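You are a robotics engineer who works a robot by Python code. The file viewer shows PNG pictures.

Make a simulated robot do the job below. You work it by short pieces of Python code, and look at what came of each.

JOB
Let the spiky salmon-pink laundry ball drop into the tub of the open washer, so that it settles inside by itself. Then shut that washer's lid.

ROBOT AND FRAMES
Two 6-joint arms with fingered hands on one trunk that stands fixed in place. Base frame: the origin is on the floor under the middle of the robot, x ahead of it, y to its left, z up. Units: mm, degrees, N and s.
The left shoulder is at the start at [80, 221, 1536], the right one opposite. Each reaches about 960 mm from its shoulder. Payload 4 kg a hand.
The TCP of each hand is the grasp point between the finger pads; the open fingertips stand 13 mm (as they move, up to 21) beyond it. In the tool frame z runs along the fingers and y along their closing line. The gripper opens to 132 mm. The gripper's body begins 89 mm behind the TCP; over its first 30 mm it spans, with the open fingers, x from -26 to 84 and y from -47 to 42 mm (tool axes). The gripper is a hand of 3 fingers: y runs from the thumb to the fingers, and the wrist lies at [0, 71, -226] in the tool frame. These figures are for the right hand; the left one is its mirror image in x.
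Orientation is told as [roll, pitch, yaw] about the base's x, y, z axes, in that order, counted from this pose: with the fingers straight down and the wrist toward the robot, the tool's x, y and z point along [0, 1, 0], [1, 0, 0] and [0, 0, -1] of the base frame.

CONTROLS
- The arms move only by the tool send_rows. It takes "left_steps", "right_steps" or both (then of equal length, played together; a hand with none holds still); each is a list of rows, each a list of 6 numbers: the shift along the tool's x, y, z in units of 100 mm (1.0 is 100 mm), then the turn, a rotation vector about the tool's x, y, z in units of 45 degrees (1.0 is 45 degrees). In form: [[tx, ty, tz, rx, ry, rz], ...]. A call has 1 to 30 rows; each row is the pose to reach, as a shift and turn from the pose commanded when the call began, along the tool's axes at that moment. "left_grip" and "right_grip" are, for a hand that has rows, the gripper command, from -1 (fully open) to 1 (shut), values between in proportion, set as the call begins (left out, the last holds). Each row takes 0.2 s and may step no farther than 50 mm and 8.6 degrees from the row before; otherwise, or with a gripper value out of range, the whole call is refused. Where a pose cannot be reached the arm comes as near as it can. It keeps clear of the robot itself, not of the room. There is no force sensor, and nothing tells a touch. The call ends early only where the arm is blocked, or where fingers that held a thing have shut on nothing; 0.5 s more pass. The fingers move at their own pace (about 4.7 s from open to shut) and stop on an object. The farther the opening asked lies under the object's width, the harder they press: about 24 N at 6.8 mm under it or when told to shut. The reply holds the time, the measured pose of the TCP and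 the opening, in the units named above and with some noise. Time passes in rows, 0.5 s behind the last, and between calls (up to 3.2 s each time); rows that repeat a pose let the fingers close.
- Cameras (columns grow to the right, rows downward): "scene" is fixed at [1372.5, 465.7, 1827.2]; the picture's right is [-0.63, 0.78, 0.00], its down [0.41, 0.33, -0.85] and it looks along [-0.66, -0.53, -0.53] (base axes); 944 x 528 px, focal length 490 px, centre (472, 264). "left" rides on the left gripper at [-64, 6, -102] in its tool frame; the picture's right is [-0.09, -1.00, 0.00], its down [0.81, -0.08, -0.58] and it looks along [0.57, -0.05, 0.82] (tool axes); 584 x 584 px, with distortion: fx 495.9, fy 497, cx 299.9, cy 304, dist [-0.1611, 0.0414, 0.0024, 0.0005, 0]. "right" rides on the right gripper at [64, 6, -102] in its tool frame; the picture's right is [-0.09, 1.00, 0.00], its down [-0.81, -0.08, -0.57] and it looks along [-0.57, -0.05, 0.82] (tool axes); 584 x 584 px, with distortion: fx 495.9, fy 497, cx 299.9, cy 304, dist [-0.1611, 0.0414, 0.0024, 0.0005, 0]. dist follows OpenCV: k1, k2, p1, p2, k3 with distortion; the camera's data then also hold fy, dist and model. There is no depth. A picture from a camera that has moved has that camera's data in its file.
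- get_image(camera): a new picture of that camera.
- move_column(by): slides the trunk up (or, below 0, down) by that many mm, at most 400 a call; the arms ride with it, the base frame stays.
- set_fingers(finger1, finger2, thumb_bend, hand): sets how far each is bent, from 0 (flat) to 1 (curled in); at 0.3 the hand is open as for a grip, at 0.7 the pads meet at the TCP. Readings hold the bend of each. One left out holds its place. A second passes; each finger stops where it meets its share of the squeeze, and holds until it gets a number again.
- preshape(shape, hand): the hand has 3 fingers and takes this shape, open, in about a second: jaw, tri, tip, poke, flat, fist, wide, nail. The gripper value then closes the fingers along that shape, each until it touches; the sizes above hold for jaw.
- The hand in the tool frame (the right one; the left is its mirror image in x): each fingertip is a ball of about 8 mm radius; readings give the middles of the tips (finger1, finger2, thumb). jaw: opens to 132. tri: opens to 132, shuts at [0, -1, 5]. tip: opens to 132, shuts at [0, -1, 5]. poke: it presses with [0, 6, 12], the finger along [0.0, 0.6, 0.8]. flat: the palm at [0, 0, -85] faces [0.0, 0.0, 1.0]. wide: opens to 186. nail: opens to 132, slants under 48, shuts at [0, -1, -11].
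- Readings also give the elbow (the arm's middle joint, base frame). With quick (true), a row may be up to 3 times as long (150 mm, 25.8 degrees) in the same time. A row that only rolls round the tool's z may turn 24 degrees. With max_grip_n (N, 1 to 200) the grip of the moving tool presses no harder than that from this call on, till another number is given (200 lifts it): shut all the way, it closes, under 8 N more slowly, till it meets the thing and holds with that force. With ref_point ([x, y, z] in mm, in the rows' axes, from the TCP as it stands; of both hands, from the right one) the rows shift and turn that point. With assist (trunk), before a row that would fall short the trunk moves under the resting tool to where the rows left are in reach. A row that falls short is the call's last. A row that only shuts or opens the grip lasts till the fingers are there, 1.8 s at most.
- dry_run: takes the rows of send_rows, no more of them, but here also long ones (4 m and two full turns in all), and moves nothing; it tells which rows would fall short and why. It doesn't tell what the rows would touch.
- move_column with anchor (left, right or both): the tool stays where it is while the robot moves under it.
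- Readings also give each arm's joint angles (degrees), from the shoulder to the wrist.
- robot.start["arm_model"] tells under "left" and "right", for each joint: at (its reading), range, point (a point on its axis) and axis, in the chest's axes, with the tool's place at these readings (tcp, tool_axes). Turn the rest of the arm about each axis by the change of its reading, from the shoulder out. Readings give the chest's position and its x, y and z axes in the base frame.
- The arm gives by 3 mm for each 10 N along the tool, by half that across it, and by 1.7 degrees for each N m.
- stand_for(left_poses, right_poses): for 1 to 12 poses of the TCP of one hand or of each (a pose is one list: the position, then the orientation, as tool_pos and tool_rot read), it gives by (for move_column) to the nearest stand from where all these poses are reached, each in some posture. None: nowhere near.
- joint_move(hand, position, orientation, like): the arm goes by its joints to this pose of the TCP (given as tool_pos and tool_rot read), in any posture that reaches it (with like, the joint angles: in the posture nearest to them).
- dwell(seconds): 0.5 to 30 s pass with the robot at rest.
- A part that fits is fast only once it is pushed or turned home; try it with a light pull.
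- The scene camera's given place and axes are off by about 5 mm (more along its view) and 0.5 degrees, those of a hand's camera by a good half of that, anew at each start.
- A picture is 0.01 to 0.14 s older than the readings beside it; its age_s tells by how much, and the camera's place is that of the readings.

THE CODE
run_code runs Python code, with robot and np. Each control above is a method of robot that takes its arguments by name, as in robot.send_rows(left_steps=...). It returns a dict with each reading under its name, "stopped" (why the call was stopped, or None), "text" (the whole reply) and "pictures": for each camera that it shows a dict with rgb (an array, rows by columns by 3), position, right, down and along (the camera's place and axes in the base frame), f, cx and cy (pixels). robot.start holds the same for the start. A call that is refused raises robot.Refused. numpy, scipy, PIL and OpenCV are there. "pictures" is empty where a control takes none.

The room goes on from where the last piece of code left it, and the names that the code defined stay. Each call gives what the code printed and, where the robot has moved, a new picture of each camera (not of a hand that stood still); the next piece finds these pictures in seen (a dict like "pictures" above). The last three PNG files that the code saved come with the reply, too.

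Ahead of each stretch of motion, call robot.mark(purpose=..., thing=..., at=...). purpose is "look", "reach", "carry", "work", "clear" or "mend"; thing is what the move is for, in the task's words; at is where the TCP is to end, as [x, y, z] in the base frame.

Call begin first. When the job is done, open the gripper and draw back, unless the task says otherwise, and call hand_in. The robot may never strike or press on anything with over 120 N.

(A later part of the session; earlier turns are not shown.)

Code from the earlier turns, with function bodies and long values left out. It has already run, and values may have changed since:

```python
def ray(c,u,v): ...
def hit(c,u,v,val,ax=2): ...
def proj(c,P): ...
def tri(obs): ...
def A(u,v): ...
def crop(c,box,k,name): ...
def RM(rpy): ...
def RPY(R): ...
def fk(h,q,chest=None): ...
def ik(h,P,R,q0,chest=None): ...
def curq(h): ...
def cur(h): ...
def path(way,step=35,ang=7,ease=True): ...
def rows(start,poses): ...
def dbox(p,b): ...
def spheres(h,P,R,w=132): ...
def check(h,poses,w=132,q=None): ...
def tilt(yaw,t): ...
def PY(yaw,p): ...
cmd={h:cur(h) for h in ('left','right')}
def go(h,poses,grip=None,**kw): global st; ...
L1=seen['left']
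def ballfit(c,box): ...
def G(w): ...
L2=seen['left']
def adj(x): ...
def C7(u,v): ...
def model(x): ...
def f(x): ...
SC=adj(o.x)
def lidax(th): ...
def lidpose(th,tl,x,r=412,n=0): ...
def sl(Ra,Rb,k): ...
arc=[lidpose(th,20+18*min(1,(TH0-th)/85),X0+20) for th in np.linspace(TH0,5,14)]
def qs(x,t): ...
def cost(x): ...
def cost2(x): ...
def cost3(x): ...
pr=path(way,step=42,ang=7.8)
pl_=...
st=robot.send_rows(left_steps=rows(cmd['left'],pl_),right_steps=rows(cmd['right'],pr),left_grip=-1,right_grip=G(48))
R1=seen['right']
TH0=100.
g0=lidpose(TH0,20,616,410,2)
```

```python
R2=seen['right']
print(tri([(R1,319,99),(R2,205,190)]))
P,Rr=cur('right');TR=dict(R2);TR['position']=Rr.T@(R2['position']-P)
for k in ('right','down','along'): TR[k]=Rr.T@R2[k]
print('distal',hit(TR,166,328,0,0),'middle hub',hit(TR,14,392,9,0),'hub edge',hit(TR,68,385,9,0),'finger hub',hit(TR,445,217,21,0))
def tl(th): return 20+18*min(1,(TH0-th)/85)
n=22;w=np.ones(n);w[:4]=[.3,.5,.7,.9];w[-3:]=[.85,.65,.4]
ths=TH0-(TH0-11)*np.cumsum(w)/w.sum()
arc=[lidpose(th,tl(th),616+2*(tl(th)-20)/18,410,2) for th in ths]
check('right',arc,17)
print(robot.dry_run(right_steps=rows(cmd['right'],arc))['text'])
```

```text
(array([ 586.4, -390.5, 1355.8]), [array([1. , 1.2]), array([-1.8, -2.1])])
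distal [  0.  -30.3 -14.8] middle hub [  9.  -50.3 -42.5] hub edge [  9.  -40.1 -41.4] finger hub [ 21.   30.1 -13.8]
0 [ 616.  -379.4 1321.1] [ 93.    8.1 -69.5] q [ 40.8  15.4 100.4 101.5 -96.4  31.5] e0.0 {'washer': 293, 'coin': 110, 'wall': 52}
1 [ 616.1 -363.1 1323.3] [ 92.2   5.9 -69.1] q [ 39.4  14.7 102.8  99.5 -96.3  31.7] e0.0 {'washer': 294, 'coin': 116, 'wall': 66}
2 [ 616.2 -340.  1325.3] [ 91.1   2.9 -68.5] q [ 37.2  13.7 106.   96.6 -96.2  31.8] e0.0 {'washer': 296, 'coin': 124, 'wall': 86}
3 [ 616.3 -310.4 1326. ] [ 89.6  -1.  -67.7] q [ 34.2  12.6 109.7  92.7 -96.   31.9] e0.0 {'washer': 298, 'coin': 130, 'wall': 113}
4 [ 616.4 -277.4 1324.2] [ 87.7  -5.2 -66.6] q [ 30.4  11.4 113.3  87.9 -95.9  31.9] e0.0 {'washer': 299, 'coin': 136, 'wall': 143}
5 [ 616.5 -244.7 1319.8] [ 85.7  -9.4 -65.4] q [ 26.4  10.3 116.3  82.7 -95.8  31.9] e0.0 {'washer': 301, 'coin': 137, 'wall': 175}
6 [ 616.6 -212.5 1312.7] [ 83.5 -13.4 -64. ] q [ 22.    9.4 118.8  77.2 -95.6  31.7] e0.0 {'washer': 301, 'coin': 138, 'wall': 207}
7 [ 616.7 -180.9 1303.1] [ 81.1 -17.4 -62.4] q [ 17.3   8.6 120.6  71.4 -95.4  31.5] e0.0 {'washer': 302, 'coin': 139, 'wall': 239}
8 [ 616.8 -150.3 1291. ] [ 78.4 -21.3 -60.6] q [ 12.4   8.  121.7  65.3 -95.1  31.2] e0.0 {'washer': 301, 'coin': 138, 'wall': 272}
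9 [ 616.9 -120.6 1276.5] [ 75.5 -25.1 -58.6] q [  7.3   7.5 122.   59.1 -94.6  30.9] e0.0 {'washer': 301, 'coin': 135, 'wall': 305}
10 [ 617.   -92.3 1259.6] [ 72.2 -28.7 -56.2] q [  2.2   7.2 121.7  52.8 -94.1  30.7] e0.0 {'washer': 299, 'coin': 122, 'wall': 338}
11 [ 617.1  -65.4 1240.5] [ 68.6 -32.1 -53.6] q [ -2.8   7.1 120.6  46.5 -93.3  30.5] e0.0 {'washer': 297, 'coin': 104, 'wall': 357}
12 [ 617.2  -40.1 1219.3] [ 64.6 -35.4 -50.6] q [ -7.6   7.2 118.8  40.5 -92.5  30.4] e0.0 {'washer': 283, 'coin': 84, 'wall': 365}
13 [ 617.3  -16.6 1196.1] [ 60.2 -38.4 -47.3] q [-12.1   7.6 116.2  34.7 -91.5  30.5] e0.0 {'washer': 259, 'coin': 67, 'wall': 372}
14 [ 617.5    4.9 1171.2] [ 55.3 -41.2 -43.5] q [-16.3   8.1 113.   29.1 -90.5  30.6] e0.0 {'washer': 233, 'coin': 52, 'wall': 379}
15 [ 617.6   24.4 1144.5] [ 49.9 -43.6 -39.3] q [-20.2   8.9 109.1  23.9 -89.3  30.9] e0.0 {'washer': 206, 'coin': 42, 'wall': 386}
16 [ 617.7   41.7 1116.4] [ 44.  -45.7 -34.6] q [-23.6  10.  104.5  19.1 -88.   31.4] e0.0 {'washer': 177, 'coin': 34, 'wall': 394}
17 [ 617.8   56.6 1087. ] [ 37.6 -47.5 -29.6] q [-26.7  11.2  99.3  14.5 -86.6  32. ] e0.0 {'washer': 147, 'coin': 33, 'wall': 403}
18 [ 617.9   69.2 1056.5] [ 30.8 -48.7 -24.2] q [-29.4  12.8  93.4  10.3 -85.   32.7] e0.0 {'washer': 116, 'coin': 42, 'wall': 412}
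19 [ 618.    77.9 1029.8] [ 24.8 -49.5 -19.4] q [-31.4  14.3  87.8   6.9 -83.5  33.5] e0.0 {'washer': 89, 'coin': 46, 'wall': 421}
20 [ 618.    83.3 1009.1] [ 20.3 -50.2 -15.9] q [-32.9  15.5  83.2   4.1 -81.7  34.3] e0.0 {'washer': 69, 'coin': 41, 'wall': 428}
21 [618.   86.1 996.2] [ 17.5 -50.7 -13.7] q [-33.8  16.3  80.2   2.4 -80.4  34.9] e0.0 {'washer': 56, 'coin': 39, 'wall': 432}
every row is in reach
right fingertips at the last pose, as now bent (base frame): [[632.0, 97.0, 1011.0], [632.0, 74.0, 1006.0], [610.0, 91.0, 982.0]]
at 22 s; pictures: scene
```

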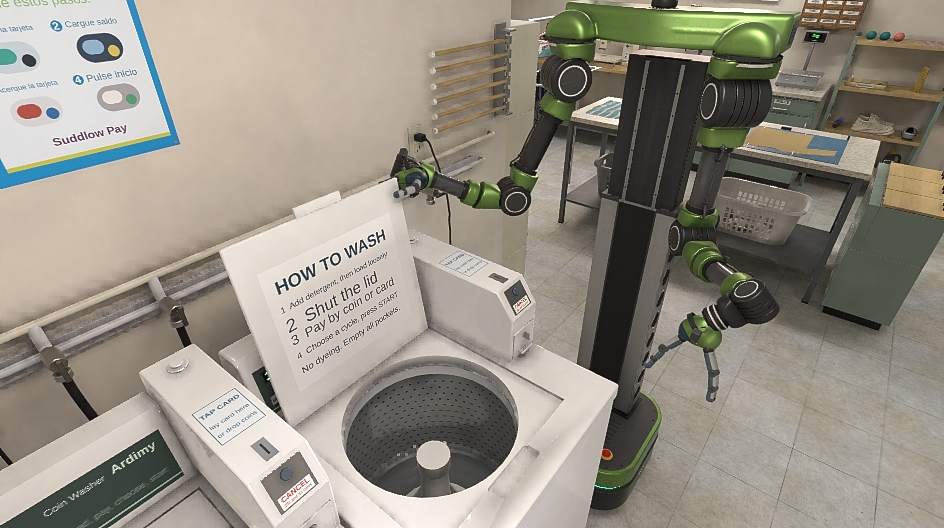

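```python
def tl(th): return 20+15*min(1,(TH0-th)/85)
n=25;w=np.ones(n);w[:4]=[.3,.5,.7,.9];w[-4:]=[.85,.65,.45,.25]
ths=TH0-(TH0-5.3)*np.cumsum(w)/w.sum()
arc=[lidpose(th,tl(th),616,410,2) for th in ths]
robot.mark(purpose='work',thing="washer's lid",at=list(arc[-1][0]))
go('right',arc)
```

```text
stopped None t 27.3 want [616.   92.1 955.9] [  9.2 -54.7  -7.5]
   tool_pos [615.4, 93.7, 956.6]
   tool_rot [8.9, -55.1, -7.2]
   gripper_width 16.9
   bend [0.65, 0.65, 0.65]
   fingertips [[12.6, 17.0, 4.4], [-12.1, 16.0, 5.8], [0.1, -17.7, 4.4]]
   joint angles [-37.5, 17.2, 0.0, 71.4, -5.7, -73.2, 39.1]
   chest [3.2, 2.6, 1537.1]
at 27 s; pictures: scene, right
```

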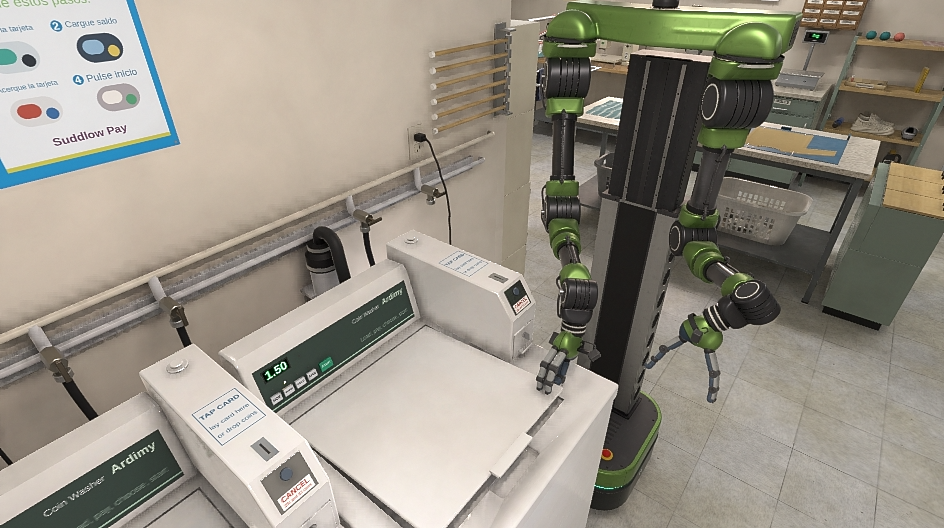

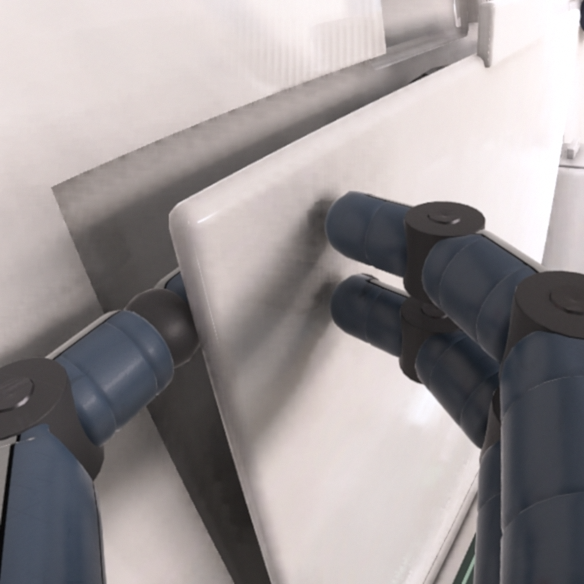

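```python
R3=seen['right']
rc,e=tri([(L1,238,29),(L2,255,66),(R3,52,188)]);print(rc,e,hit(R3,52,188,587.6,0),hit(R3,52,188,129.5,1))
zt=max(rc[2],921)
P0,Ra=cmd['right'];Rb=lidpose(4.5,38,600)[1]
zl=min(P0[2],zt+29.5)
out=[(np.array([x,92.5,z]),sl(Ra,Rb,k)) for x,z,k in [(612,(P0[2]*2+zl)/3,.2),(606,(P0[2]+2*zl)/3,.5),(599,zl,.8),(593,zl,1),(588,zl,1),(583,zl,1),(576,zl+1,1),(566,zl+8,1),(555,zl+24,1),(546,zl+42,1)]]
print(zl)
robot.mark(purpose='clear',thing="washer's lid",at=list(out[-1][0]))
go('right',out)
```

```text
[590.5 128.6 907.1] [array([3.5, 2.6]), array([1. , 1.4]), array([ 5.3, -8.5])] [587.6 127.7 908.9] [583.9 129.5 916.9]
950.5
stopped None t 30.7 want [546.   92.5 992.5] [  7.3 -51.8  -5.7]
   tool_pos [545.3, 93.8, 995.1]
   tool_rot [7.3, -52.1, -5.9]
   gripper_width 16.7
   bend [0.65, 0.65, 0.65]
   fingertips [[12.6, 17.0, 4.4], [-12.1, 16.0, 5.8], [-0.2, -17.3, 3.8]]
   joint angles [-42.3, 9.8, 0.0, 89.1, -5.1, -86.9, 42.7]
   chest [2.1, 1.5, 1536.0]
at 31 s; pictures: scene, right
```

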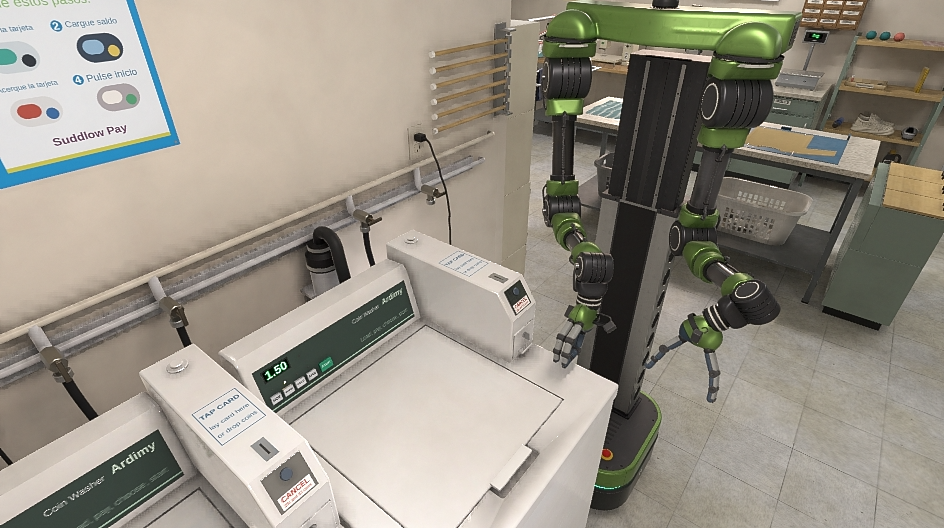

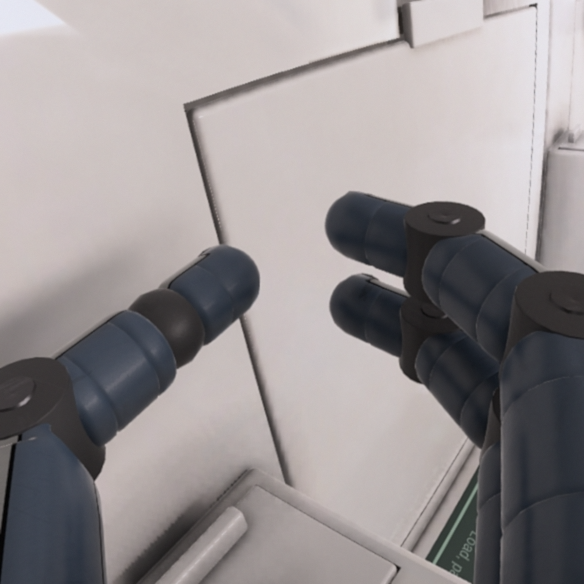

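```python
end=(np.array([490,90,1075.]),cmd['right'][1])
pe=path([cmd['right'],end],step=12)
check('right',pe,132)
t=robot.dry_run(right_steps=rows(cmd['right'],pe))['text'];print(t)
if t.startswith('every row'):
    robot.mark(purpose='clear',thing="washer's lid",at=list(end[0]))
    go('right',pe,grip=-1)
crop(robot.get_image(camera='scene')['pictures']['scene'],(240,230,680,528),3,'a.png')
```

```text
0 [543.   92.4 996.9] [  7.3 -51.8  -5.7] q [-42.    9.4  89.9  -4.7 -87.5  42.3] e0.0 {'washer': 11, 'coin': 83, 'wall': 421}
1 [ 537.8   92.1 1004.6] [  7.3 -51.8  -5.7] q [-42.5   8.9  91.9  -4.7 -88.9  42.6] e0.0 {'washer': 19, 'coin': 89, 'wall': 420}
2 [ 531.2   91.8 1014.3] [  7.3 -51.8  -5.7] q [-43.    8.2  94.3  -4.9 -90.8  43. ] e0.0 {'washer': 28, 'coin': 95, 'wall': 418}
3 [ 524.6   91.5 1024. ] [  7.3 -51.8  -5.7] q [-43.6   7.7  96.7  -5.  -92.6  43.4] e0.0 {'washer': 38, 'coin': 97, 'wall': 416}
4 [ 518.    91.2 1033.8] [  7.3 -51.8  -5.7] q [-44.2   7.1  99.   -5.1 -94.4  43.8] e0.0 {'washer': 48, 'coin': 99, 'wall': 414}
5 [ 511.4   91.  1043.5] [  7.3 -51.8  -5.7] q [-44.8   6.7 101.2  -5.2 -96.2  44.2] e0.0 {'washer': 57, 'coin': 102, 'wall': 413}
6 [ 504.8   90.7 1053.2] [  7.3 -51.8  -5.7] q [-45.4   6.3 103.3  -5.4 -98.   44.6] e0.0 {'washer': 67, 'coin': 104, 'wall': 411}
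7 [ 498.2   90.4 1062.9] [  7.3 -51.8  -5.7] q [-46.    5.9 105.4  -5.5 -99.8  45. ] e0.0 {'washer': 77, 'coin': 104, 'wall': 410}
8 [ 493.    90.1 1070.6] [  7.3 -51.8  -5.7] q [ -46.6    5.7  107.1   -5.7 -101.3   45.4] e0.0 {'washer': 85, 'coin': 105, 'wall': 410}
9 [ 490.   90. 1075.] [  7.3 -51.8  -5.7] q [ -46.8    5.6  108.    -5.7 -102.1   45.6] e0.0 {'washer': 90, 'coin': 106, 'wall': 409}
every row is in reach
right fingertips at the last pose, as now bent (base frame): [[504.0, 103.0, 1088.0], [504.0, 79.0, 1085.0], [483.0, 93.0, 1061.0]]
stopped None t 33.0 want [ 490.   90. 1075.] [  7.3 -51.8  -5.7]
   tool_pos [490.4, 91.6, 1077.0]
   tool_rot [7.3, -52.1, -5.9]
   gripper_width 130.6
   bend [0.3, 0.3, 0.31]
   fingertips [[12.6, 74.0, 5.2], [-11.3, 74.0, 5.1], [0.1, -74.7, 4.3]]
   joint angles [-47.4, 5.7, 0.0, 108.3, -6.2, -102.3, 46.1]
   chest [1.8, 1.4, 1536.0]
at 33 s; pictures: scene, right, a.png
```

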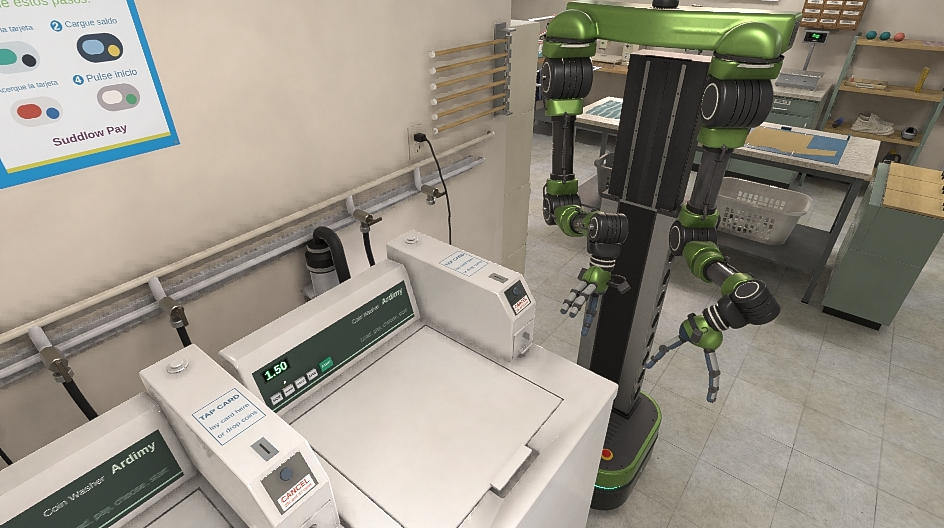

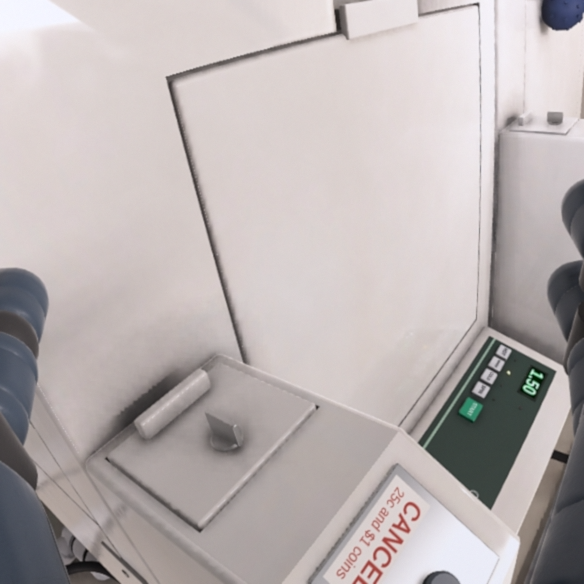

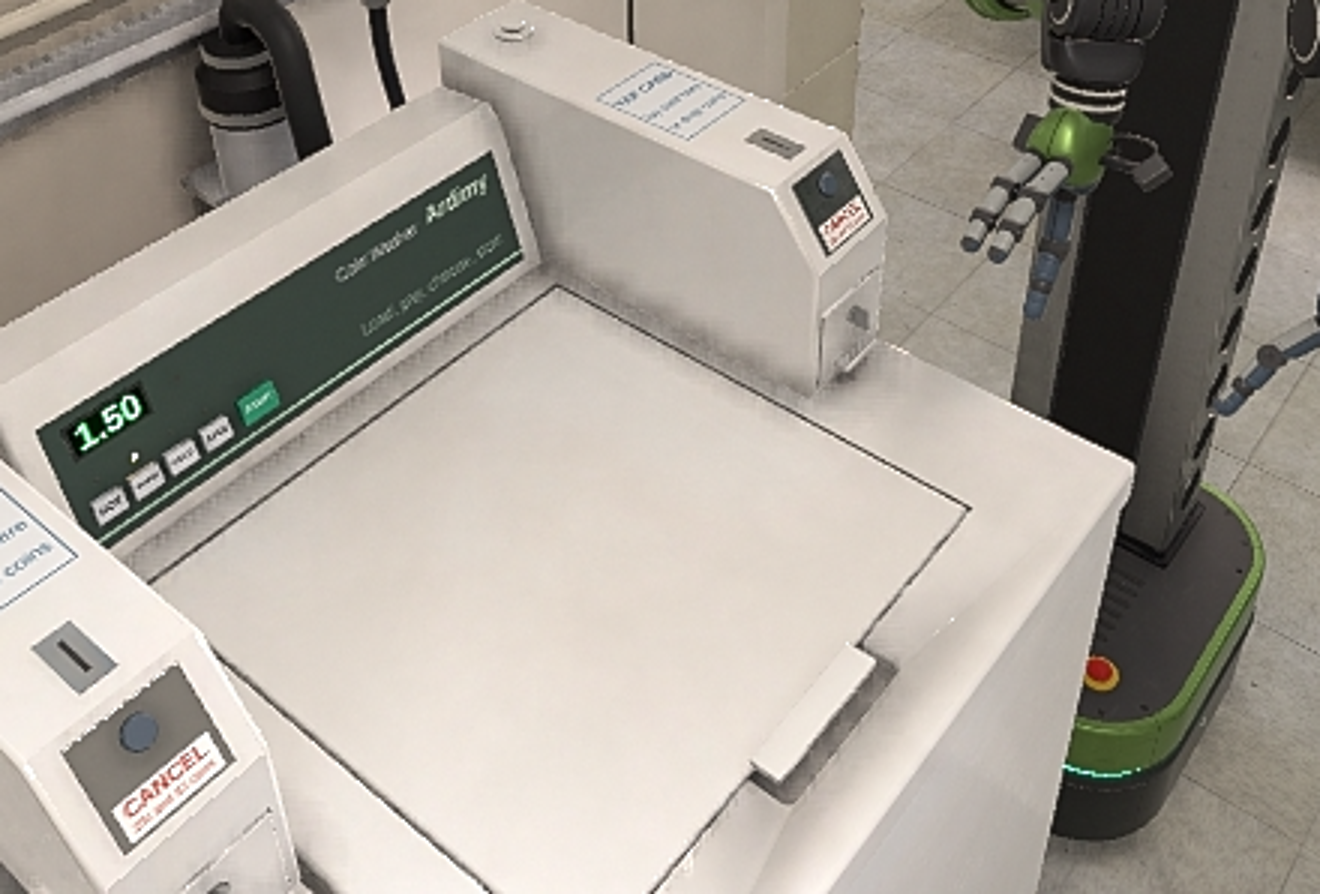

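Request:
hand_in()

```text
Handed in.
```

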